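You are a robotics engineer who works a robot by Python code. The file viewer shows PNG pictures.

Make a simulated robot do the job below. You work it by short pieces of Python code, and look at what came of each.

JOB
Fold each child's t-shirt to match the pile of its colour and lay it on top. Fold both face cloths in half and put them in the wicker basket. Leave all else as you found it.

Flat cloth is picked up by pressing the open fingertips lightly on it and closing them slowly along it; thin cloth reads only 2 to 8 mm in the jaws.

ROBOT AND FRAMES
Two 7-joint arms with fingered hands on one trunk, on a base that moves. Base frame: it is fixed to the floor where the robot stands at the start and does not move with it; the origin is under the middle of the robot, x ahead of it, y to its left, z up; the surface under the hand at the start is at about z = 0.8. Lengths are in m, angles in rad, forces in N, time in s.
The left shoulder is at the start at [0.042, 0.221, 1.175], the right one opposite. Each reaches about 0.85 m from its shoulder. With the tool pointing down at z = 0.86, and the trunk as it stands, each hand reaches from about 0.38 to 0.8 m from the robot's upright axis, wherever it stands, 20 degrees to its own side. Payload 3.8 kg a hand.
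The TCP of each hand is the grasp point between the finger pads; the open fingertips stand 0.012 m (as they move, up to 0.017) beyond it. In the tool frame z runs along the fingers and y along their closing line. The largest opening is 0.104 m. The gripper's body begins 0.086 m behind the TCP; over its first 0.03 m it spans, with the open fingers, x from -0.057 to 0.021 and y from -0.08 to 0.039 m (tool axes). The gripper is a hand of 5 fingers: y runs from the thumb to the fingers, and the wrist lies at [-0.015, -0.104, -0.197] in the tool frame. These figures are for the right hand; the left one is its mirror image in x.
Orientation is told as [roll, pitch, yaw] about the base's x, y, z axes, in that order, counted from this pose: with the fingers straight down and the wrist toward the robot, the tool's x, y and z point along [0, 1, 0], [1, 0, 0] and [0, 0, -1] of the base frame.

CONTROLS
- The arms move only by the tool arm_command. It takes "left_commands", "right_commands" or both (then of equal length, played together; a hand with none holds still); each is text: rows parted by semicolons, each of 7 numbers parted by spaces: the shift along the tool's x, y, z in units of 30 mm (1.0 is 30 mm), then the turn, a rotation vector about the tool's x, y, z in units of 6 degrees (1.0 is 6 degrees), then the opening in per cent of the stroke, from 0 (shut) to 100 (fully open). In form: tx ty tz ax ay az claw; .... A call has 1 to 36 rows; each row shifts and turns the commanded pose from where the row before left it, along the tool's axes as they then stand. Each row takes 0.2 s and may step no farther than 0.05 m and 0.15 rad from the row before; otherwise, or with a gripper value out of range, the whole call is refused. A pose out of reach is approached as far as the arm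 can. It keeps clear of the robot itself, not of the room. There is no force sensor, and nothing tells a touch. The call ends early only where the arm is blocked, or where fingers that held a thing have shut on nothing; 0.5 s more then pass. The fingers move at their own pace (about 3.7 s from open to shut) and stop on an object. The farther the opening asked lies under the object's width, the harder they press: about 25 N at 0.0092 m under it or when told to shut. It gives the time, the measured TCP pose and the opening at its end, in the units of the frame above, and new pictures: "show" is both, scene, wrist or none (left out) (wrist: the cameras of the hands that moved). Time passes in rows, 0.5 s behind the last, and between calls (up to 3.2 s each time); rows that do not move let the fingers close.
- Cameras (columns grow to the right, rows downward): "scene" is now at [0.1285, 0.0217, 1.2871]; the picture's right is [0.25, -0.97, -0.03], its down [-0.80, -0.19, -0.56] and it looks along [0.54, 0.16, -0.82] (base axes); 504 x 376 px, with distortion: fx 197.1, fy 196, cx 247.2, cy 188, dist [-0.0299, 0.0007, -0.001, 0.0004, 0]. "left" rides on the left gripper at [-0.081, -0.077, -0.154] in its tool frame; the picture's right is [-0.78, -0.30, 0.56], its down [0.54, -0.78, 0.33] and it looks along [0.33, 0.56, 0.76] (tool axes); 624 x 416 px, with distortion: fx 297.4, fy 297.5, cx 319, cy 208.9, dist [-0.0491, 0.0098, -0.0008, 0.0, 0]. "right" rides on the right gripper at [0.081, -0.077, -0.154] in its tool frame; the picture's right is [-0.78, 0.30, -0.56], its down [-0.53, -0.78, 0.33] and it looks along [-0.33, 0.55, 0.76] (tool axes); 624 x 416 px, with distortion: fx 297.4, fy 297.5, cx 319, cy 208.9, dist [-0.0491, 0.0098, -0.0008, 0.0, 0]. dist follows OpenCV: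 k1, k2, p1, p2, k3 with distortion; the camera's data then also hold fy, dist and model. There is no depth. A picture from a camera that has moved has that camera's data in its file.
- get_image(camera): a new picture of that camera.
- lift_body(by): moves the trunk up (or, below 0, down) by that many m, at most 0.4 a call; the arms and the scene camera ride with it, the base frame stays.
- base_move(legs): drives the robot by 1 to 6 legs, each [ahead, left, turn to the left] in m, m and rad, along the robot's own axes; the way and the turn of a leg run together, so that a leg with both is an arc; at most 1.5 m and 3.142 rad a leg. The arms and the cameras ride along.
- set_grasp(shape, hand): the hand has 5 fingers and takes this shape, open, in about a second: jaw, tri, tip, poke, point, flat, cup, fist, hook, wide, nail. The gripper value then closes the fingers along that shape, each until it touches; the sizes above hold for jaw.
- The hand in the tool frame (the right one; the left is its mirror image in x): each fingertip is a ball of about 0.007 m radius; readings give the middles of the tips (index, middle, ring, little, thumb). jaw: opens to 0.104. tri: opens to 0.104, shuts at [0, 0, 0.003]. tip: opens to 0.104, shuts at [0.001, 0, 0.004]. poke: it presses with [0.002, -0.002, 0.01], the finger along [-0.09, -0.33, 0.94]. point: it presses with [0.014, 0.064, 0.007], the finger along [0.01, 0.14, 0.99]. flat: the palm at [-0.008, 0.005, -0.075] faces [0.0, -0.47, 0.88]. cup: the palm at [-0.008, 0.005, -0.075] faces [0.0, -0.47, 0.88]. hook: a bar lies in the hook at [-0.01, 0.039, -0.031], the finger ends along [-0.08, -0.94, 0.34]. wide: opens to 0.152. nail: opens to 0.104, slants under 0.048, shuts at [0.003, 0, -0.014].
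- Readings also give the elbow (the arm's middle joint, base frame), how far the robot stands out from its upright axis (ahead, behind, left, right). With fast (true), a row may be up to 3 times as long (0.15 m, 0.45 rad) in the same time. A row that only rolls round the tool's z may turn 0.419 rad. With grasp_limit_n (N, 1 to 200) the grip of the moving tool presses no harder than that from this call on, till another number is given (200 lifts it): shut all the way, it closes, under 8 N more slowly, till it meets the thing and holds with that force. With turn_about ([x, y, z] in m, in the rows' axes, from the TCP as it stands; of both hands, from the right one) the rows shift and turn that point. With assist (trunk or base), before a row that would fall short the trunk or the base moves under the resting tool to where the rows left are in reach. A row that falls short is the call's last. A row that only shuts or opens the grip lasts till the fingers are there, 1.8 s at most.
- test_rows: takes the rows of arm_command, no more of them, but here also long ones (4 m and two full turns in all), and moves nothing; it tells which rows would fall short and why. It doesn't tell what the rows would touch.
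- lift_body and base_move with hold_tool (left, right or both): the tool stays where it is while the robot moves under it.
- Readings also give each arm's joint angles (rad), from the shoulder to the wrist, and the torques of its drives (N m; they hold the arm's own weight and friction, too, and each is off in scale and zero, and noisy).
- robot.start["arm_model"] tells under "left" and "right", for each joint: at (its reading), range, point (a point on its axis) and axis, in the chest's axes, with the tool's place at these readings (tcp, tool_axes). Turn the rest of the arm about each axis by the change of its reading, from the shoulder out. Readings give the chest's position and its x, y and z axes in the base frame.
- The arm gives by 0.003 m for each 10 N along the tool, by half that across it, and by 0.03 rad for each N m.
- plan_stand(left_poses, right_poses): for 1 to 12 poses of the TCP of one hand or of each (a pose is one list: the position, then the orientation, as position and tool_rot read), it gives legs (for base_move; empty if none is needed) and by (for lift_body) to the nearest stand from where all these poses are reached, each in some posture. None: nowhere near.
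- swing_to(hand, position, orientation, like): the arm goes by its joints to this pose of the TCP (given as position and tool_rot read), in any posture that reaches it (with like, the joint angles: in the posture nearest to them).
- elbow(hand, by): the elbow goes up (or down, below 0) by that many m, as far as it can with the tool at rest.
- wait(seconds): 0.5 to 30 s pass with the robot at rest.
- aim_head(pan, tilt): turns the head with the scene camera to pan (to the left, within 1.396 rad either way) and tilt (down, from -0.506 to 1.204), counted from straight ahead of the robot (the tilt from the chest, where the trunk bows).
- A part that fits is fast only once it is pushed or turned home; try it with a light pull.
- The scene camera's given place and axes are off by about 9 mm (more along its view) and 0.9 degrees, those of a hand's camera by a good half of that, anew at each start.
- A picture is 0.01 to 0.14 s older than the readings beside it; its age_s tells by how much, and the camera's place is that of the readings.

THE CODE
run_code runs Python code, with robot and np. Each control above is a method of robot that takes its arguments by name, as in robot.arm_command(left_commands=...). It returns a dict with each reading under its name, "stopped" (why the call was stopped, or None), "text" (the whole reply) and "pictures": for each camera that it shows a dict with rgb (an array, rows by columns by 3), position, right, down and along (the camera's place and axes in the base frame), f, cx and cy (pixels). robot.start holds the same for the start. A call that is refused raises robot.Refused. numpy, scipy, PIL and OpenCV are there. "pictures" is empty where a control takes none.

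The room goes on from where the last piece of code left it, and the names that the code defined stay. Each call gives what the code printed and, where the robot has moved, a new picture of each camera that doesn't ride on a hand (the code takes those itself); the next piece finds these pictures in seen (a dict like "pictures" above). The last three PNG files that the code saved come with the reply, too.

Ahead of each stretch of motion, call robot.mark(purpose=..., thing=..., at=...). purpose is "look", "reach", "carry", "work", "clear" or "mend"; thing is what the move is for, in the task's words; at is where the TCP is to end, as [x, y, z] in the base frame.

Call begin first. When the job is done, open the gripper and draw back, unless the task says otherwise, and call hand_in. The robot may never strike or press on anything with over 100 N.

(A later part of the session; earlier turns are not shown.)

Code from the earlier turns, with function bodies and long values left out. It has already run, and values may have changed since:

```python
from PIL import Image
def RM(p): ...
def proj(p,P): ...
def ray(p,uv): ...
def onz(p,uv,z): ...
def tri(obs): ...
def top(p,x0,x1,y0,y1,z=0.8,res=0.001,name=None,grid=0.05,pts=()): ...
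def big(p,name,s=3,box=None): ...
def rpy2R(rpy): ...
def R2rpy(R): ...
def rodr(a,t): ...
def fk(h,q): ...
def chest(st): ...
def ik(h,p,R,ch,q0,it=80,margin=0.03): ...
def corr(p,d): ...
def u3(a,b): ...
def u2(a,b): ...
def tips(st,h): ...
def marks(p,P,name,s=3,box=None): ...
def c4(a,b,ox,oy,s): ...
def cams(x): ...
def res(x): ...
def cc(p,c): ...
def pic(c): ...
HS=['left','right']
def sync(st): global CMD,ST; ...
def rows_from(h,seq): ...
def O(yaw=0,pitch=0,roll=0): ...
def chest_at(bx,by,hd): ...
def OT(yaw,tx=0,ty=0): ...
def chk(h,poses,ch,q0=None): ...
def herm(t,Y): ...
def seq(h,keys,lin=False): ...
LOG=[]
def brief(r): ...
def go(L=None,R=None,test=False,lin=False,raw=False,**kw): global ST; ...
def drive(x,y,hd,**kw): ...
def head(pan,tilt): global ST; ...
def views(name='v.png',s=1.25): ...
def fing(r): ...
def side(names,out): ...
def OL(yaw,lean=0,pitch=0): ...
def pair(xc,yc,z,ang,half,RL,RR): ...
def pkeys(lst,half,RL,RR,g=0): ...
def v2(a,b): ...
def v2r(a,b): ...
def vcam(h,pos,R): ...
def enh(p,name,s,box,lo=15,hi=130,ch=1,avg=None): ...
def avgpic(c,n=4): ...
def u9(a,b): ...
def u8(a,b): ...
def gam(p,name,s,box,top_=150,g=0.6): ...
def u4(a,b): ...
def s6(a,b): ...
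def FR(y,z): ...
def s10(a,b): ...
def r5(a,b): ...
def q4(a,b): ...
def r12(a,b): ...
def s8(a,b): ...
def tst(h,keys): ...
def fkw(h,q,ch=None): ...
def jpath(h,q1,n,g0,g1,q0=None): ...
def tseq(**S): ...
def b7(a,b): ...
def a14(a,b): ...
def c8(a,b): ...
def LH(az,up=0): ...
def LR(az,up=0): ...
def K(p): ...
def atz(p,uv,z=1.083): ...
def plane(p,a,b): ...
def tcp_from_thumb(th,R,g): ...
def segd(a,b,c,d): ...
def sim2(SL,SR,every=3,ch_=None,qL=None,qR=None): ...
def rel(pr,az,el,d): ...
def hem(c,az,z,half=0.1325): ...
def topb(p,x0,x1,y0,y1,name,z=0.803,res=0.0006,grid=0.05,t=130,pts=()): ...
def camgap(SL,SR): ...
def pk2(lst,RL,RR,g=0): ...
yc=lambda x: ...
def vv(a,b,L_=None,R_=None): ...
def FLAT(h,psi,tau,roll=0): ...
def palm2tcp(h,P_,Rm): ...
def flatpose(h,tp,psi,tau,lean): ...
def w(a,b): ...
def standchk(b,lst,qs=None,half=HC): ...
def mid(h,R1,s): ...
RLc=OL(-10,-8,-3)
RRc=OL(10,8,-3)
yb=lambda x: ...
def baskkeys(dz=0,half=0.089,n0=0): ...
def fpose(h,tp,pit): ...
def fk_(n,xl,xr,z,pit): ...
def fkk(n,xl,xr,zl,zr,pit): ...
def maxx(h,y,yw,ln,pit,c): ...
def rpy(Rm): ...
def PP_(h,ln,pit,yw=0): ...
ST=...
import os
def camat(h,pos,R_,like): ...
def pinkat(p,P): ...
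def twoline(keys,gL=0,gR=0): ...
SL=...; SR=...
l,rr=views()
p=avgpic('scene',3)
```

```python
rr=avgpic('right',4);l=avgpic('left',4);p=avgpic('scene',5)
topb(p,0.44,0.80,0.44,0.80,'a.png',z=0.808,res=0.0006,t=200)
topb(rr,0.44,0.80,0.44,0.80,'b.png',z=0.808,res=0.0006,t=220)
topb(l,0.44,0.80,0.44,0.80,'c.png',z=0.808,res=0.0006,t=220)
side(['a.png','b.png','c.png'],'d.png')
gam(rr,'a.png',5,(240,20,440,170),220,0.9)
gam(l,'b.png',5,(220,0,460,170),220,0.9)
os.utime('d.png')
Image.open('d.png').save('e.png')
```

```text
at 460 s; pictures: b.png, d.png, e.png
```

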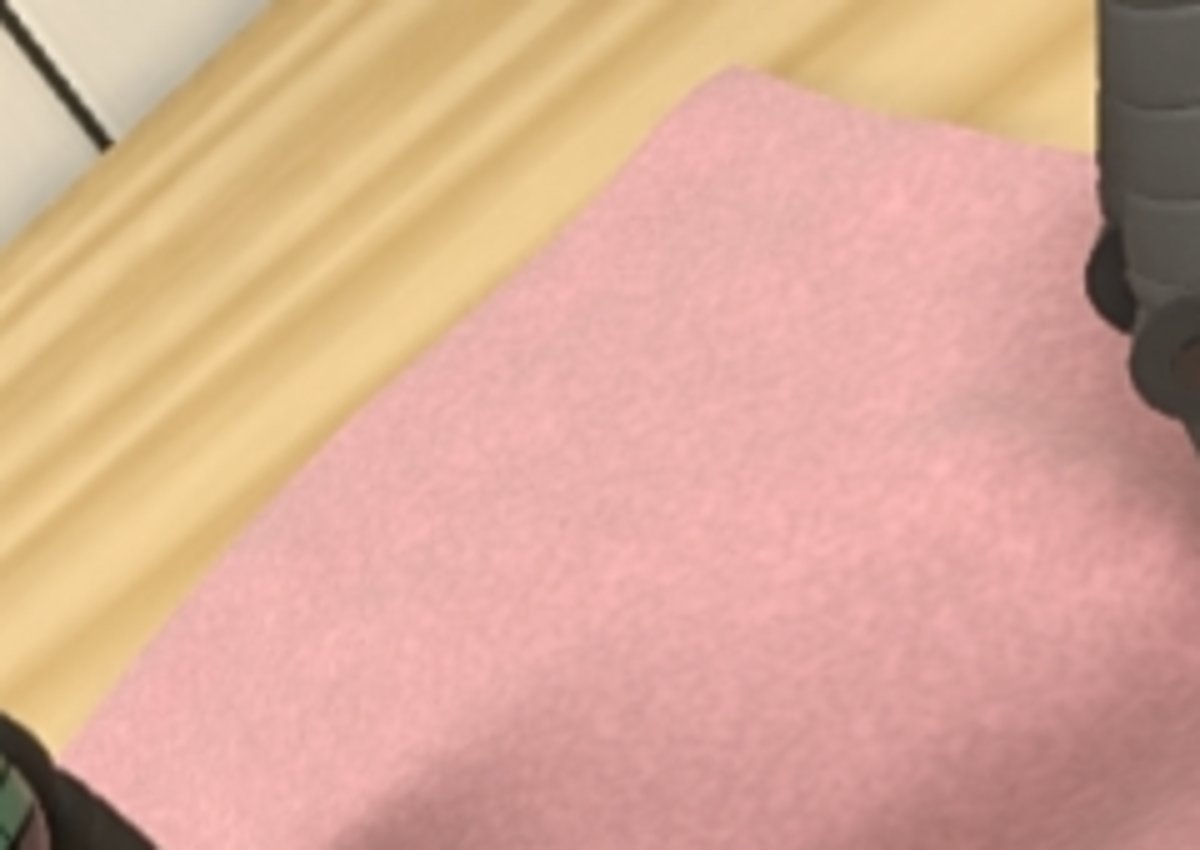

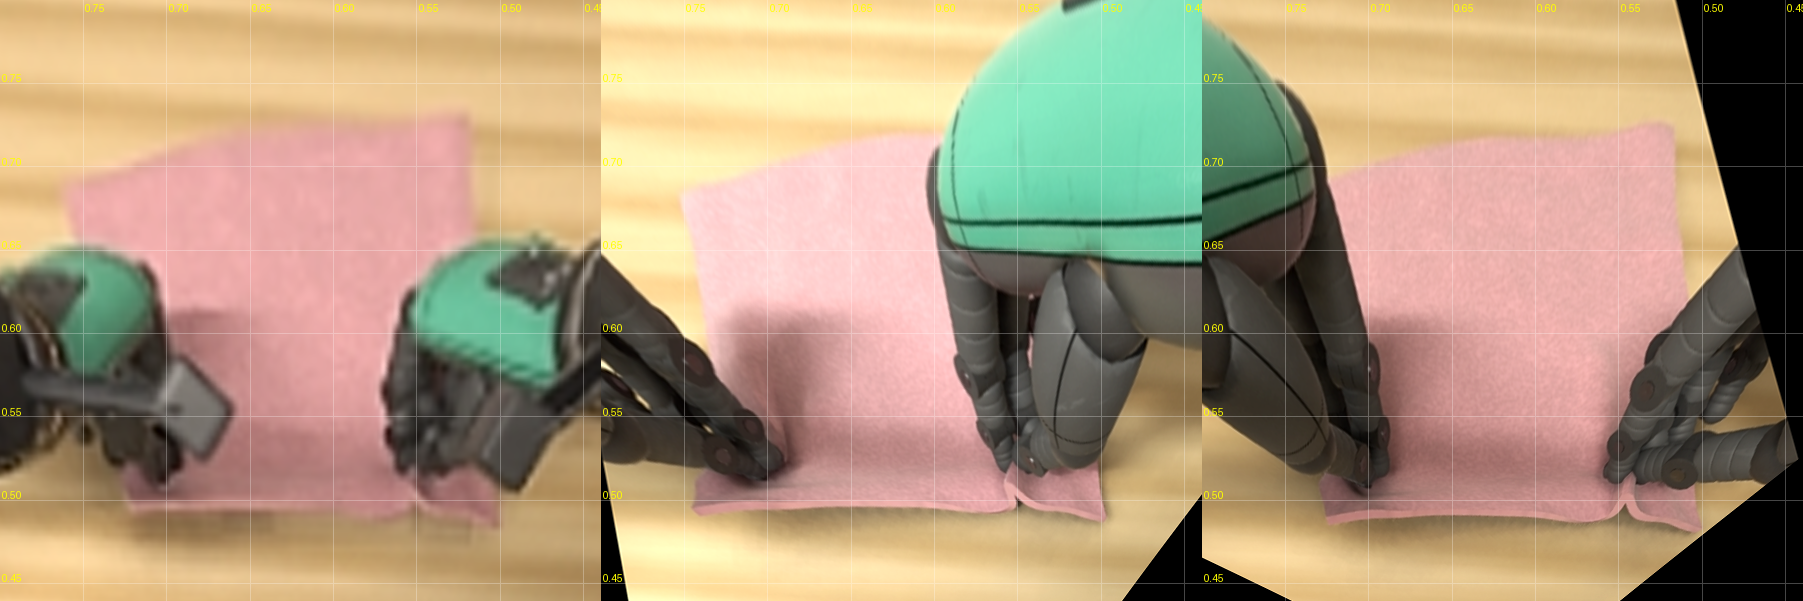

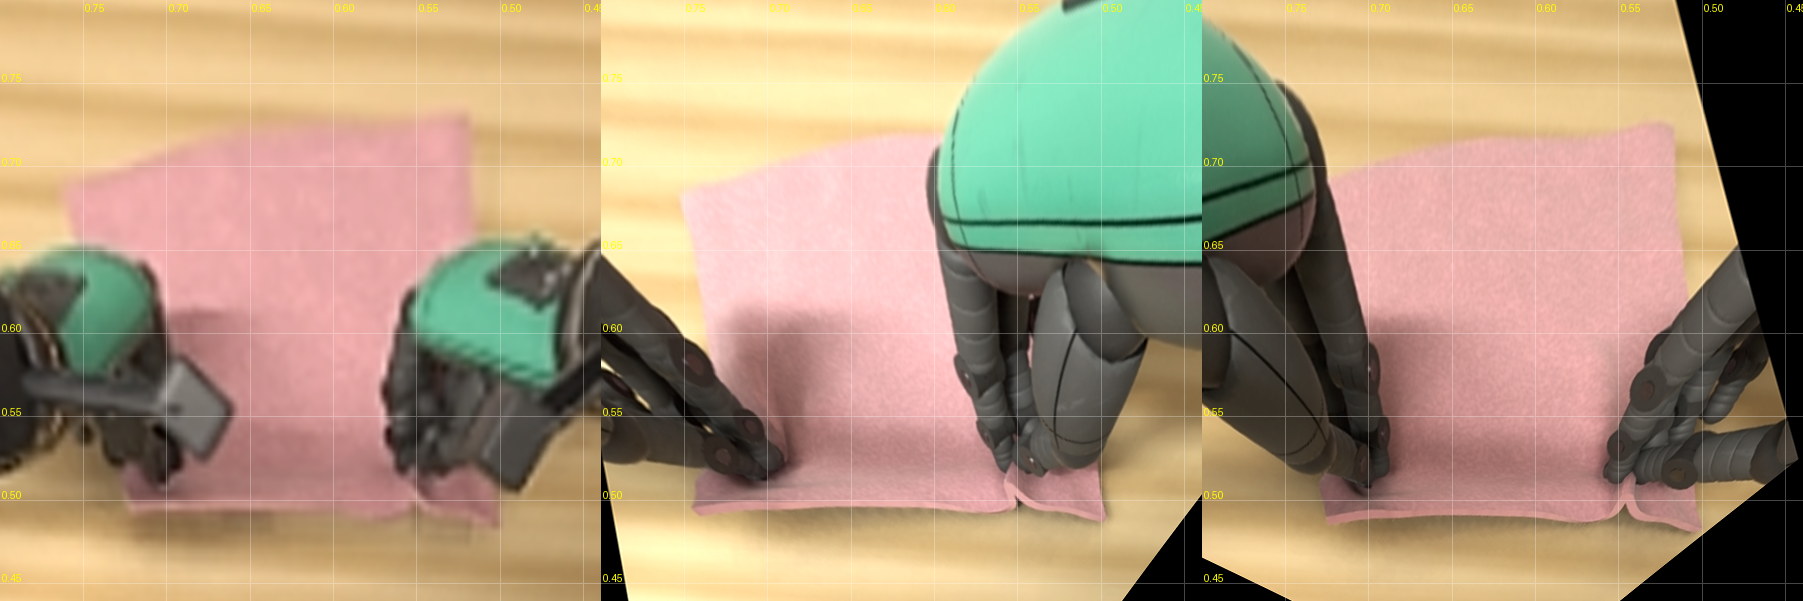

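```python
robot.mark(purpose='mend',thing='pink face cloth',at=[0.485,0.71,0.855])
p0=CMD['left'][0].copy()
Lk=[(9,p0+np.array([-0.022,0.004,0.004]),None,48),(11,None,None,48),(15,p0+np.array([-0.022,0.008,0.032]),None,48)]
r=go(Lk,None,lin=True)
fing(r)
rr=avgpic('right',3);l=avgpic('left',3)
gam(rr,'a.png',5,(120,0,340,150),150,0.7)
gam(l,'b.png',4,(240,170,460,380),150,0.7)
```

```text
t 463.3 stopped: None chest z 1.1811
  left [0.487  0.7066 0.856 ] err mm [ 1.  -0.4  0. ] rot err [ 0.001 -0.003  0.001] gap 0.0496 tipz [0.8485 0.8461 0.849  0.8438] elbow [0.244, 1.051, 1.1362]
  right [0.5081 0.5413 0.8242] err mm [0.1 0.3 0.2] rot err [ 0.001 -0.001 -0.004] gap 0.003 tipz [0.8138 0.8152 0.8138 0.8204] elbow [0.257, 0.178, 1.0871]
[[-0.0059, 0.0317, 0.0034], [0.0118, 0.0314, 0.004], [0.0274, 0.0322, -0.0005], [0.0429, 0.0346, -0.0117], [0.0001, -0.0314, 0.003]]
[[0.0062, 0.0132, 0.0048], [-0.0112, 0.0051, 0.0011], [-0.0273, 0.0048, 0.0008], [-0.0423, 0.0056, -0.0125], [-0.0008, 0.005, -0.003]]
[13.66, 0.68, 6.0, 1.33, -0.45, 0.36, -0.01]
[13.76, 1.0, 8.57, 2.02, -0.12, 0.53, -0.02]
at 463 s; pictures: scene, a.png, b.png
```

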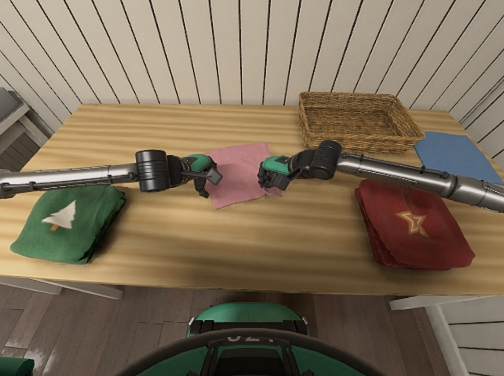

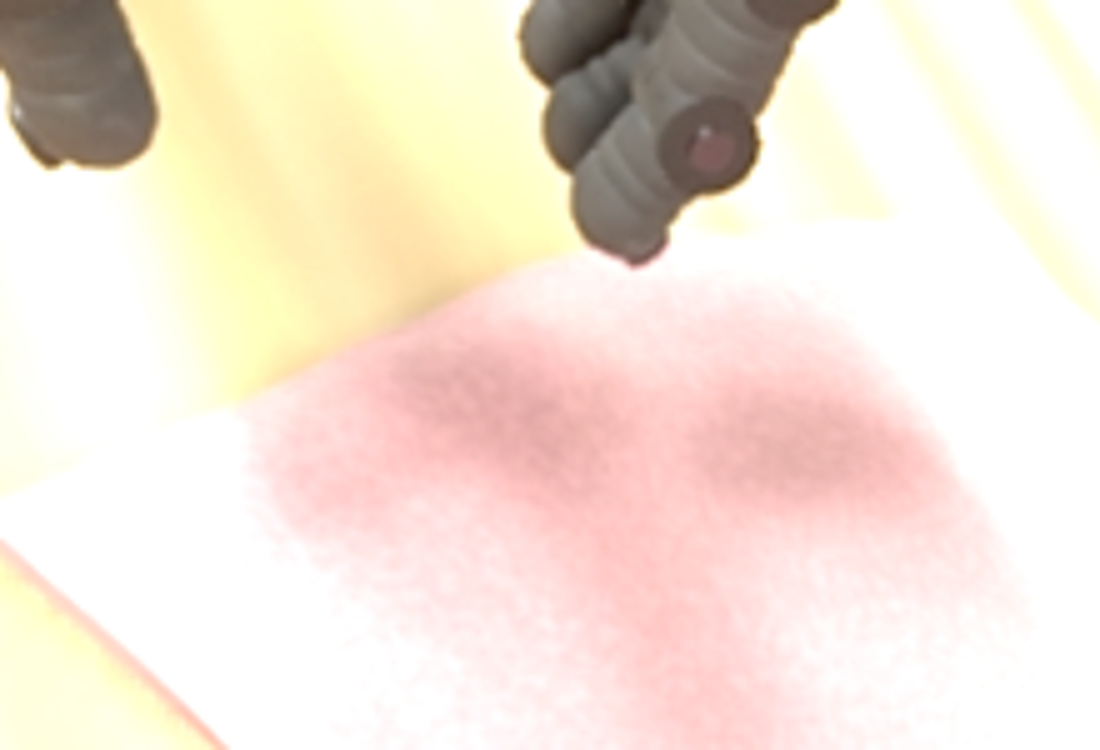

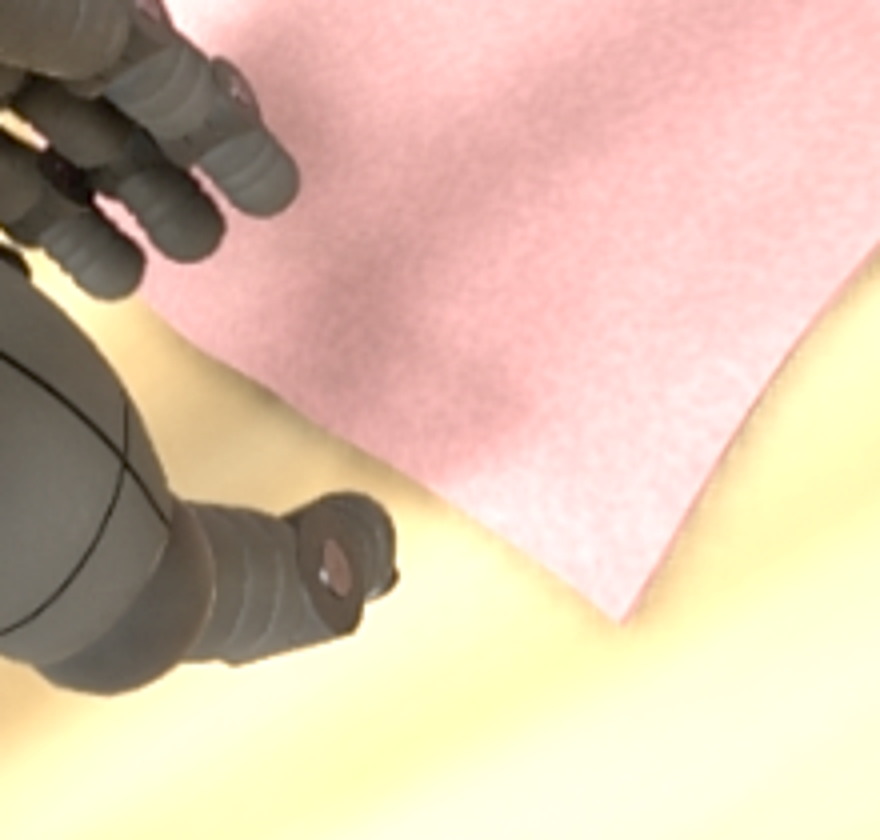

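```python
robot.mark(purpose='reach',thing='pink face cloth',at=[0.55,0.61,0.89])
p0=CMD['right'][0].copy()
Rk=[(8,p0+np.array([-0.008,-0.006,0.006]),None,40),(12,p0+np.array([-0.004,-0.01,0.035]),OL(33,6,-3),55),(19,(0.545,0.51,0.895),OL(14,8,-3),58)]
Lk=[(8,(0.495,0.712,0.868),None,55),(19,(0.54,0.715,0.895),OL(-8,-8,-3),58)]
r=go(Lk,Rk)
rr=avgpic('right',4);l=avgpic('left',4);p=avgpic('scene',5)
topb(p,0.40,0.76,0.43,0.79,'a.png',z=0.808,res=0.0006,t=200)
topb(rr,0.40,0.76,0.43,0.79,'b.png',z=0.808,res=0.0006,t=220)
topb(l,0.40,0.76,0.43,0.79,'c.png',z=0.808,res=0.0006,t=220)
side(['a.png','b.png','c.png'],'d.png')
views()
```

```text
t 467.5 stopped: None chest z 1.1808
  left [0.5404 0.7151 0.8953] err mm [0.4 0.1 0.3] rot err [0.004 0.004 0.002] gap 0.0592 tipz [0.8867 0.8853 0.887  0.8845] elbow [0.2589, 1.0409, 1.1551]
  right [0.5449 0.5106 0.895 ] err mm [-0.1  0.6 -0. ] rot err [ 0.002 -0.002 -0.001] gap 0.0599 tipz [0.8866 0.8842 0.8859 0.8834] elbow [0.2579, 0.1711, 1.1049]
at 467 s; pictures: scene, c.png, d.png, v.png
```

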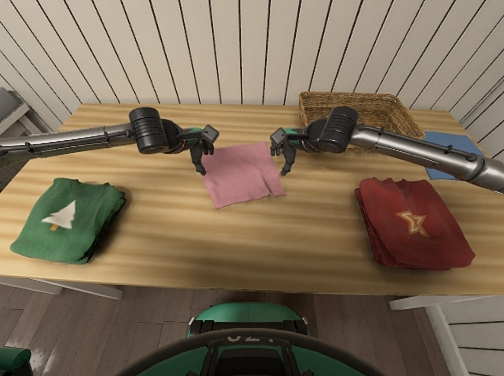

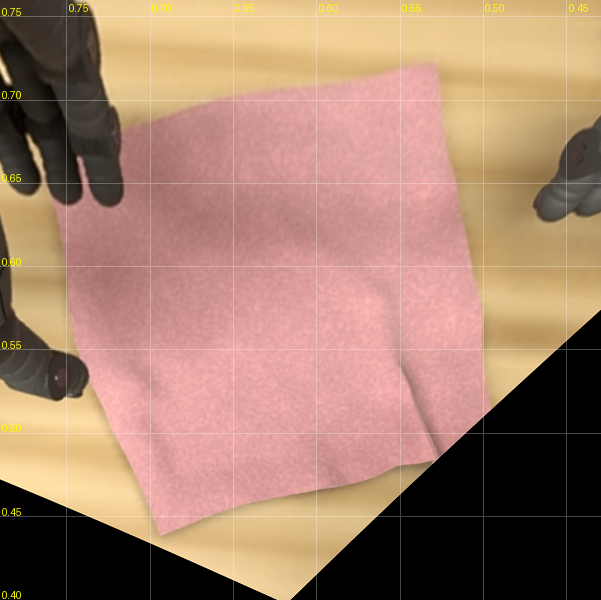

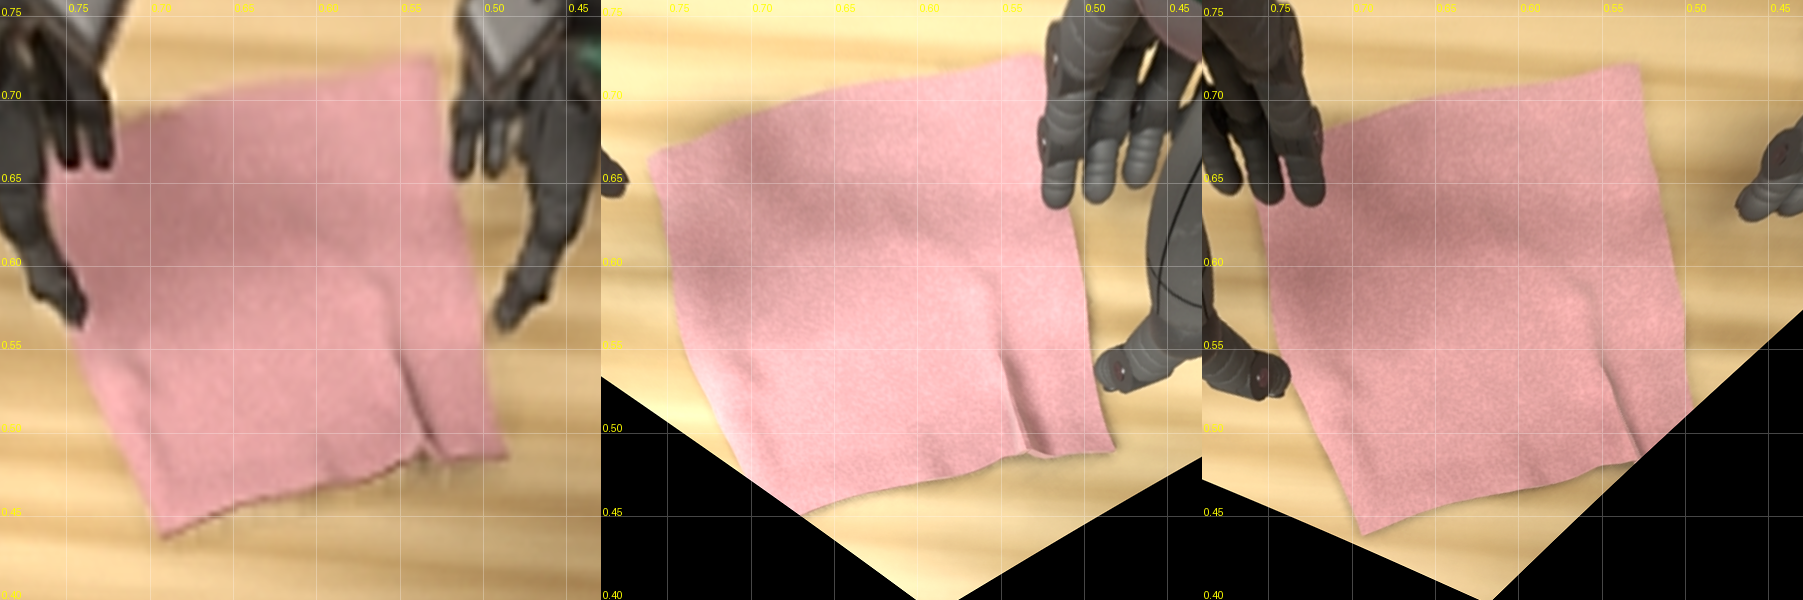

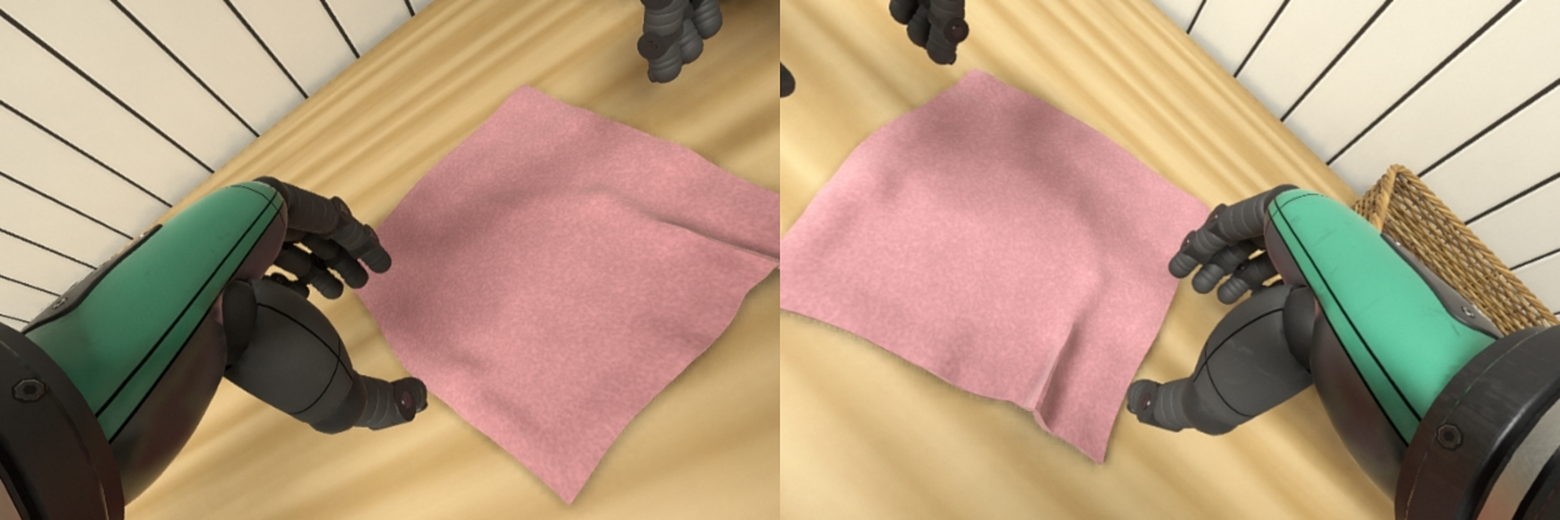

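```python
A_=np.array([0.438,0.693]);B_=np.array([0.488,0.484]);C_=np.array([0.724,0.527]);D_=np.array([0.668,0.762])
Lm=np.array([0.551,0.739]);Rm_=np.array([0.606,0.507])
ang=np.degrees(np.arctan2(*(Lm-Rm_)[::-1]))-90;cen=(Lm+Rm_)/2+0.0135*np.array([np.cos(np.radians(ang)),np.sin(np.radians(ang))]);print(ang,cen)
RLp=OL(-10,-7,-2);RRp=OL(10,7,-2);HP=0.083
(pl,Rl),(pr,Rr)=pair(cen[0],cen[1],0.8145,ang,HP,RLp,RRp)
up=np.array([0,0,1.])
Lk=[(6,pl+0.028*up,Rl,58),(11,pl,Rl,58)];Rk=[(6,pr+0.028*up,Rr,58),(11,pr,Rr,58)]
print(camgap(seq('left',Lk),seq('right',Rk)))
robot.mark(purpose='reach',thing='pink face cloth',at=[float(cen[0]),float(cen[1]),0.8145])
r=go(Lk,Rk)
fing(r)
rr=avgpic('right',3);l=avgpic('left',3)
P_=[t[:2] for h in HS for t in tips(ST,h)[[0,1,2,4]]]
topb(rr,0.40,0.76,0.43,0.79,'b.png',z=0.808,res=0.0006,t=220,pts=P_)
topb(l,0.40,0.76,0.43,0.79,'c.png',z=0.808,res=0.0006,t=220,pts=P_)
side(['c.png','b.png'],'d.png')
views()
```

```text
13.336838377910937 [0.5916 0.6261]
[0.11 0.1  0.09 0.08 0.08 0.07 0.07 0.07 0.07 0.07 0.07]
t 470.2 stopped: None chest z 1.1815
  left [0.5731 0.7066 0.8158] err mm [ 0.6 -0.3  1.3] rot err [-0.002 -0.    -0.002] gap 0.0592 tipz [0.8067 0.8055 0.8074 0.8054] elbow [0.2899, 0.9989, 1.117]
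  right [0.6112 0.546  0.8186] err mm [0.4 0.6 4.1] rot err [ 0.005  0.001 -0.002] gap 0.0607 tipz [0.8094 0.8073 0.8093 0.8072] elbow [0.2979, 0.2361, 1.0741]
[[-0.0057, 0.0368, 0.0041], [0.0109, 0.0371, 0.0033], [0.0277, 0.0374, -0.0007], [0.0419, 0.0391, -0.012], [-0.0001, -0.0372, 0.0021]]
[[0.0062, 0.0362, 0.0043], [-0.0117, 0.0362, 0.0042], [-0.0285, 0.0379, 0.0001], [-0.0415, 0.0402, -0.0121], [-0.0006, -0.0395, 0.0029]]
[16.11, 1.68, 5.72, 1.01, -0.38, 0.16, -0.13]
[14.16, 0.08, 6.31, 0.74, -0.11, 0.12, -0.09]
at 470 s; pictures: scene, c.png, d.png, v.png
```

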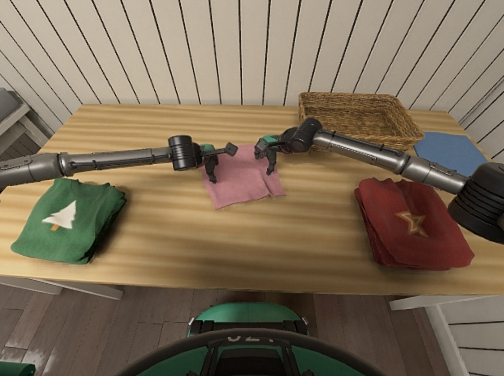

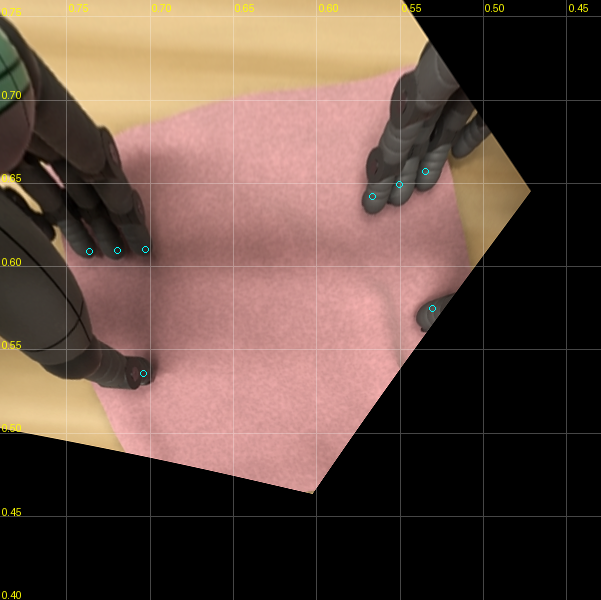

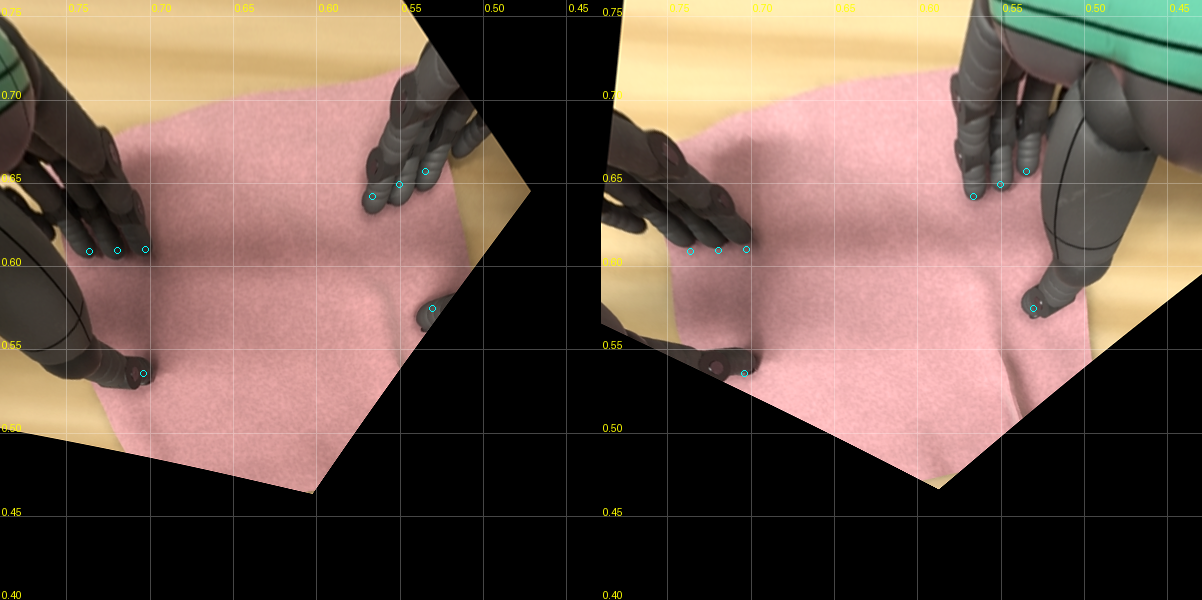

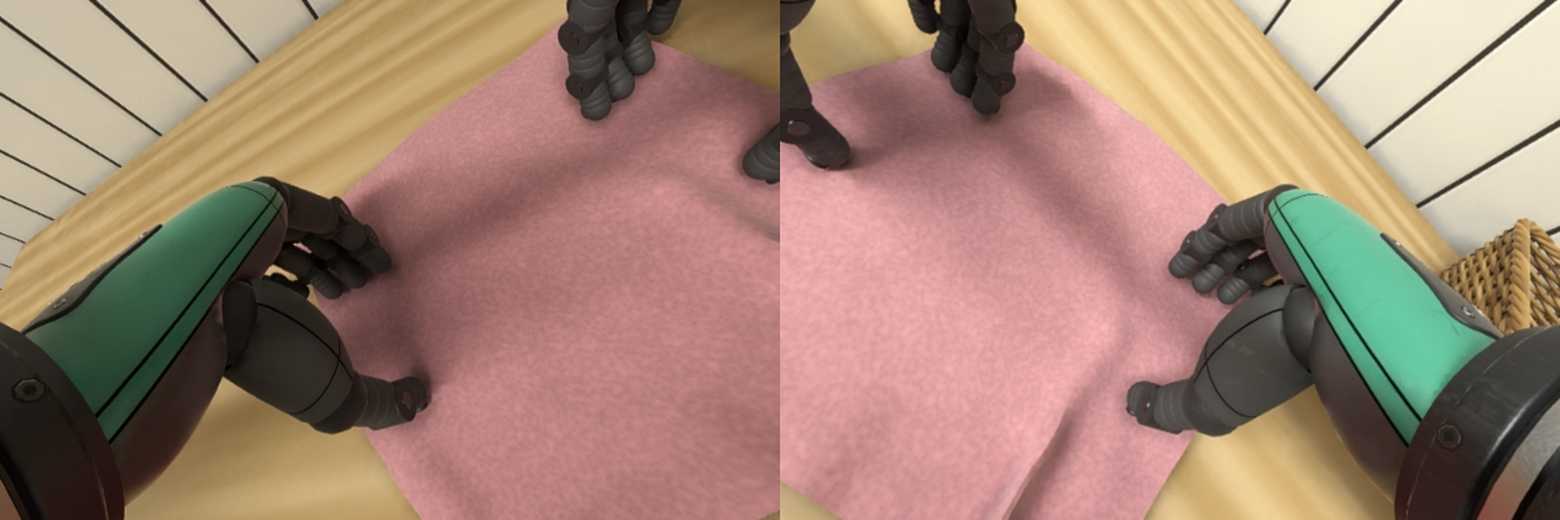

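```python
robot.mark(purpose='work',thing='pink face cloth',at=[float(cen[0]),float(cen[1]),0.814])
(pl,Rl3),(pr,Rr3)=pair(cen[0],cen[1],0.8145,ang,HP,OL(-10,-7,-3),OL(10,7,-3))
Lk=[(1,pl-0.0025*up,Rl,58),(16,pl-0.0025*up,Rl3,0),(18,None,None,0)];Rk=[(1,pr,Rr,58),(16,pr-0.0003*up,Rr3,0),(18,None,None,0)]
r=go(Lk,Rk,lin=True)
fing(r)
rr=avgpic('right',3);l=avgpic('left',3);p=avgpic('scene',4)
topb(p,0.40,0.76,0.43,0.79,'a.png',z=0.808,res=0.0006,t=200)
topb(rr,0.40,0.76,0.43,0.79,'b.png',z=0.808,res=0.0006,t=220)
topb(l,0.40,0.76,0.43,0.79,'c.png',z=0.808,res=0.0006,t=220)
side(['a.png','c.png','b.png'],'d.png')
views()
```

```text
t 474.3 stopped: None chest z 1.1814
  left [0.5742 0.7068 0.8143] err mm [ 1.7 -0.1  2.3] rot err [ 0.003  0.    -0.001] gap 0.0126 tipz [0.8049 0.8025 0.8046 0.8083] elbow [0.29, 0.998, 1.114]
  right [0.6113 0.5471 0.8183] err mm [0.5 1.7 4.1] rot err [ 0.005 -0.008  0.   ] gap 0.0085 tipz [0.8087 0.807  0.8066 0.8124] elbow [0.2958, 0.2341, 1.0711]
[[-0.0059, 0.0158, 0.004], [0.0104, 0.0164, 0.0045], [0.0277, 0.0105, 0.0], [0.0429, 0.012, -0.0122], [-0.0025, -0.002, -0.0008]]
[[0.0073, 0.0139, 0.0044], [-0.0117, 0.0126, 0.0037], [-0.0285, 0.0088, 0.0017], [-0.0428, 0.0098, -0.0121], [0.0022, -0.0002, -0.0008]]
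[14.59, 1.62, 4.64, 0.74, -0.02, -0.2, -0.09]
[13.62, 1.08, 5.95, 0.06, -0.04, -0.28, -0.12]
at 474 s; pictures: scene, c.png, d.png, v.png
```

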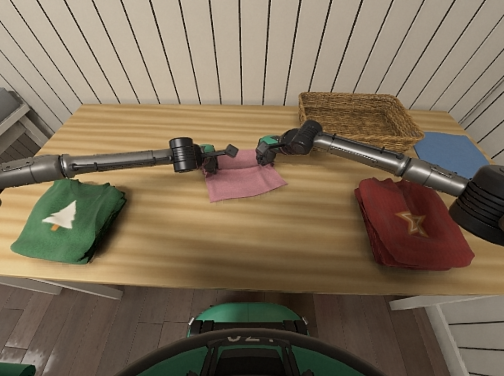

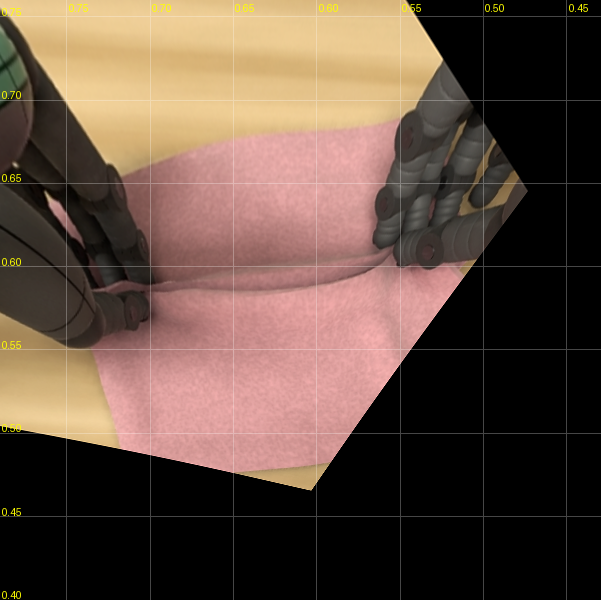

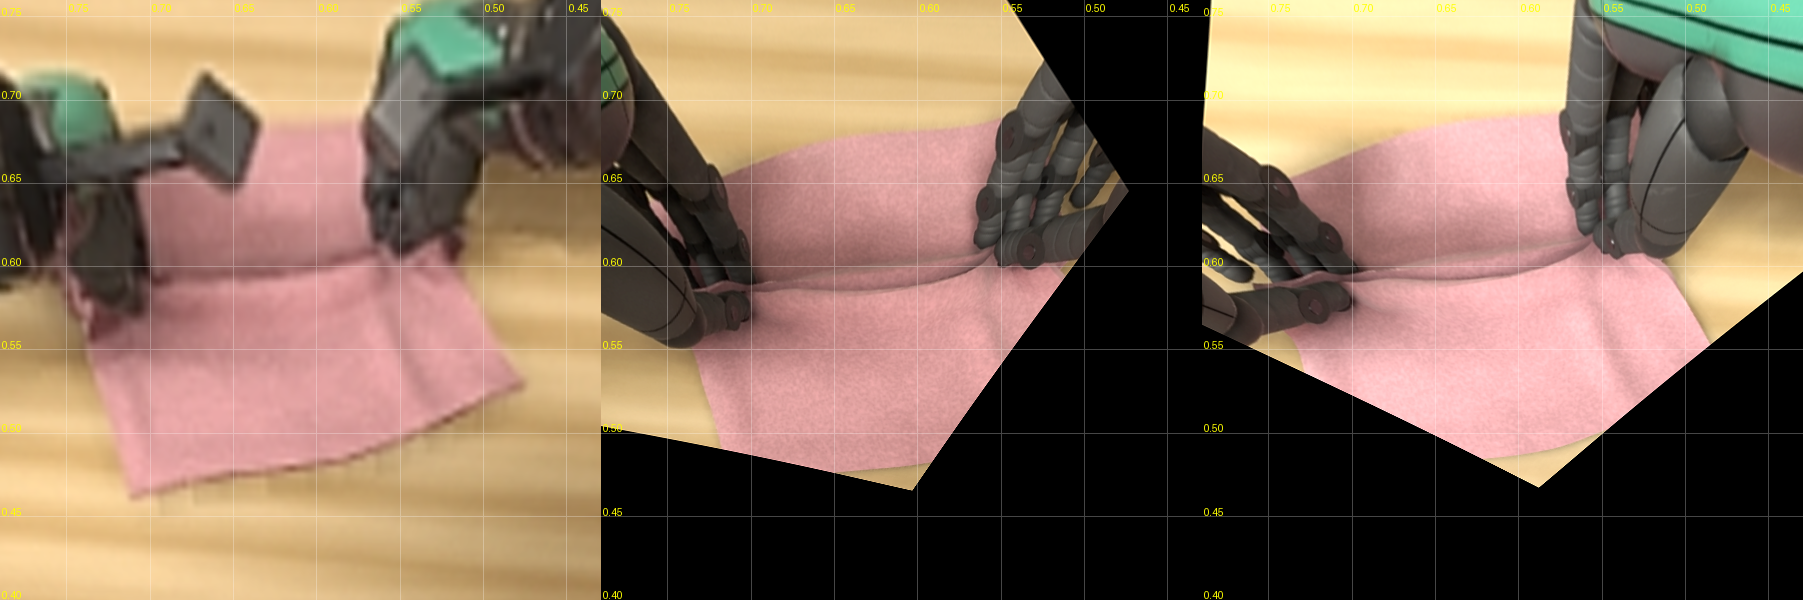

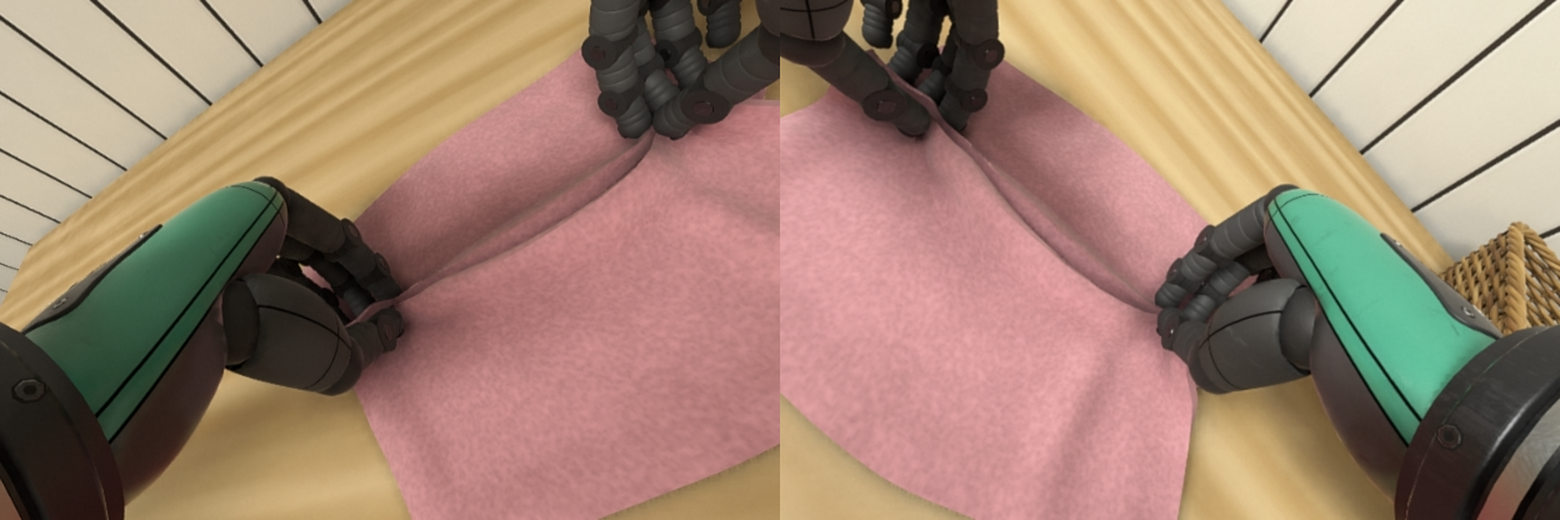

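```python
Lk,Rk=pk2([(5,0.596,0.625,0.875,12,2,0.0835),(11,0.65,0.615,0.975,6,13,0.084),(18,0.763,0.605,1.04,0.3,27,0.085)],RLc,RRc)
print(camgap(seq('left',Lk),seq('right',Rk)))
robot.mark(purpose='work',thing='pink face cloth',at=[0.763,0.605,1.04])
r=go(Lk,Rk)
l,rr=views()
p=avgpic('scene',3);gam(p,'a.png',6,(170,20,330,140),190,0.8)
```

```text
[0.07 0.08 0.08 0.08 0.08 0.08 0.08 0.08 0.08 0.08 0.08 0.08 0.08 0.08 0.08 0.08 0.08 0.08]
t 475.8 stopped: stopped in row 6 (right hand): the held thing left the tool; the commanded pose is now the measured one chest z 1.1799
  left [0.5808 0.7063 0.8801] err mm [-181.8   16.3 -159.9] rot err [-0.042  0.425  0.199] gap 0.0115 tipz [0.871  0.8686 0.8702 0.874 ] elbow [0.286, 1.012, 1.1408]
  right [0.6143 0.5432 0.8801] err mm [-149.1   23.2 -159.9] rot err [-0.049  0.428  0.196] gap 0.0 tipz [0.8698 0.8689 0.8687 0.871 ] elbow [0.296, 0.218, 1.0949]
time: 475.8
left_position: [0.5808, 0.7063, 0.8801]
left_tool_rot: [-0.129, -0.096, 0.038]
left_finger_gap: 0.0115
left_shape: jaw
left_fingertips: [[-0.0046, 0.015, 0.0042], [0.0119, 0.0144, 0.0044], [0.0272, 0.0095, 0.0003], [0.0435, 0.0107, -0.0117], [-0.0025, -0.002, -0.0008]]
left_joint angles: [1.55, 0.798, -1.742, 1.871, 0.665, -1.012, 1.47]
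left_joint torques: [17.21, 0.21, 6.74, 0.34, -0.44, 0.41, -0.05]
left_elbow: [0.286, 1.012, 1.1408]
right_position: [0.6143, 0.5432, 0.8801]
right_tool_rot: [0.129, -0.092, 0.373]
right_finger_gap: 0.0
right_shape: jaw
right_fingertips: [[0.0061, 0.0064, 0.0047], [-0.0108, 0.0047, 0.0033], [-0.027, 0.0044, 0.0014], [-0.0421, 0.0043, -0.0124], [-0.0012, -0.0034, 0.0017]]
right_joint angles: [1.326, 0.691, -1.428, 1.621, 0.929, -0.826, 0.744]
right_joint torques: [17.01, -0.14, 9.22, 0.96, -0.18, 0.5, -0.03]
right_elbow: [0.296, 0.218, 1.0949]
left joints allow a turn about the tool's z of: [0.698, -2.269]
right joints allow a turn about the tool's z of: [2.269, -1.745]
trunk travel left (down, up): [-0.252, 0.205]
robot x, y, heading: [0.0233, 0.6016, 0.005]
stands out: [0.64, 0.39, 0.48, 0.46]
chest position: [0.025, 0.6017, 1.1799]
chest axes: [[0.9938, 0.0032, -0.1109], [-0.0033, 1.0, -0.0001], [0.1109, 0.0005, 0.9938]]
head pan, tilt: [-0.002, 0.85]
stopped in row 6 (right hand): the held thing left the tool; the commanded pose is now the measured one
at 476 s; pictures: scene, v.png, a.png
```

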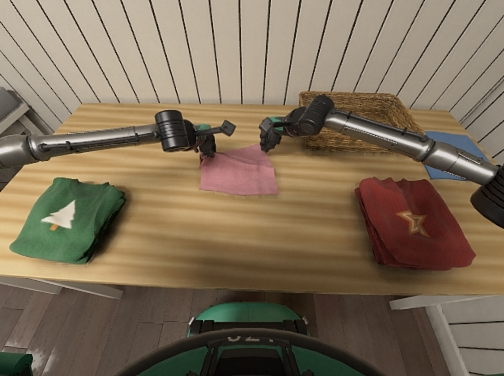

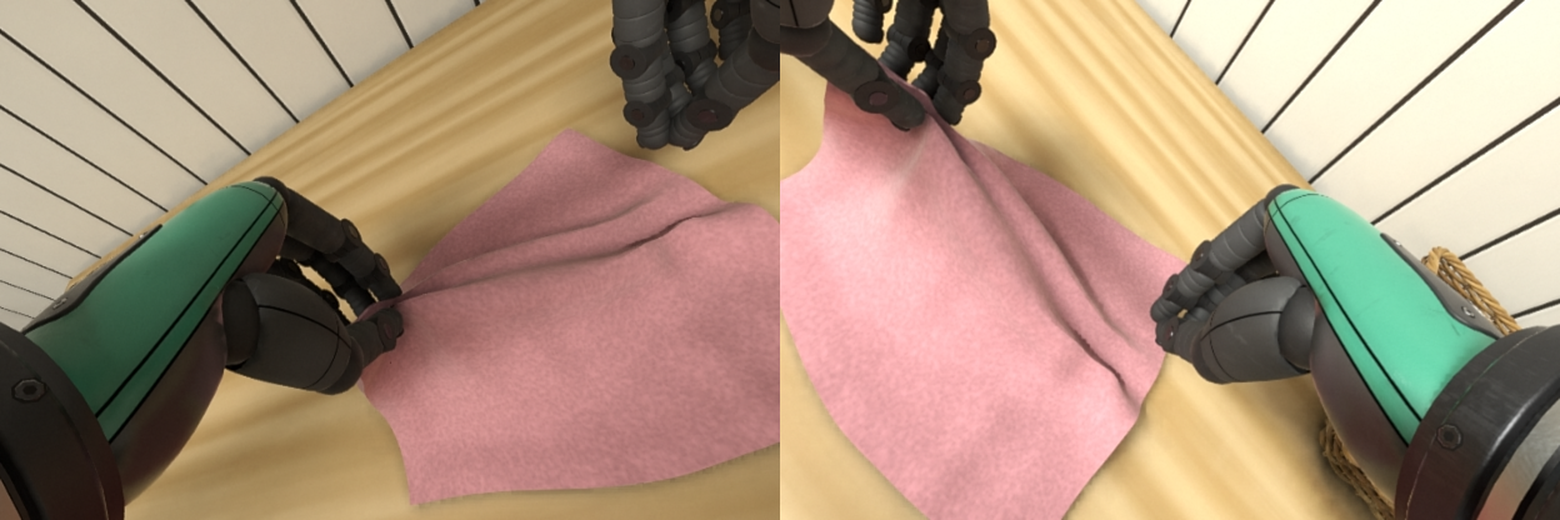

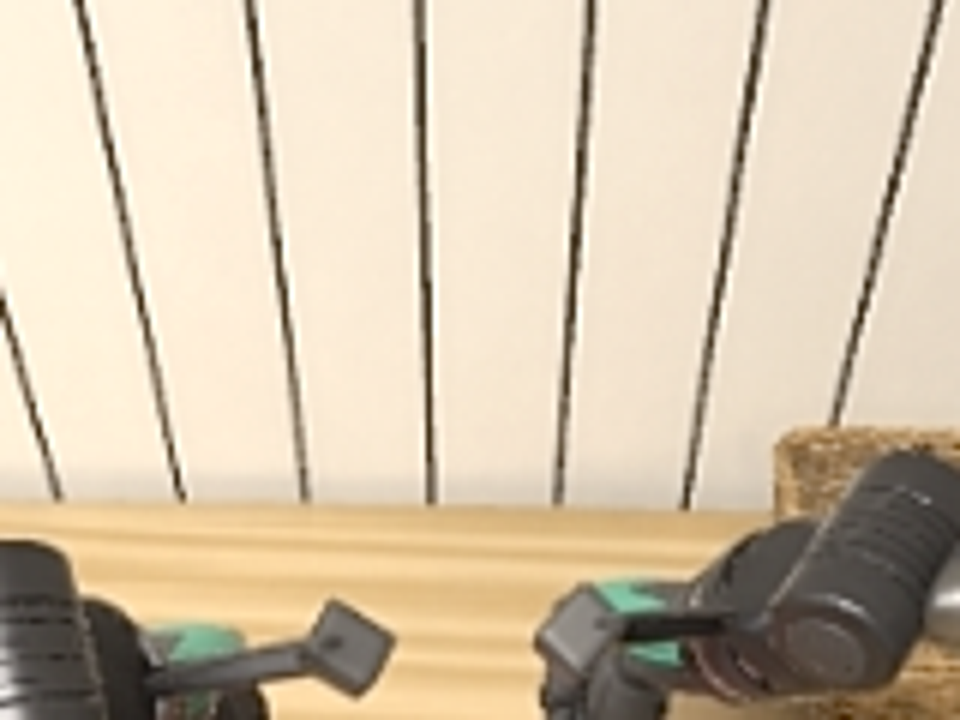

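```python
rr=avgpic('right',4);l=avgpic('left',4);p=avgpic('scene',5)
topb(p,0.42,0.76,0.46,0.80,'a.png',z=0.808,res=0.00055,t=200)
topb(rr,0.42,0.76,0.46,0.80,'b.png',z=0.808,res=0.00055,t=220)
topb(l,0.42,0.76,0.46,0.80,'c.png',z=0.808,res=0.00055,t=220)
side(['a.png','c.png','b.png'],'d.png')
gam(rr,'a.png',3,(0,0,400,416),220,0.9)
```

```text
at 476 s; pictures: c.png, d.png, a.png
```

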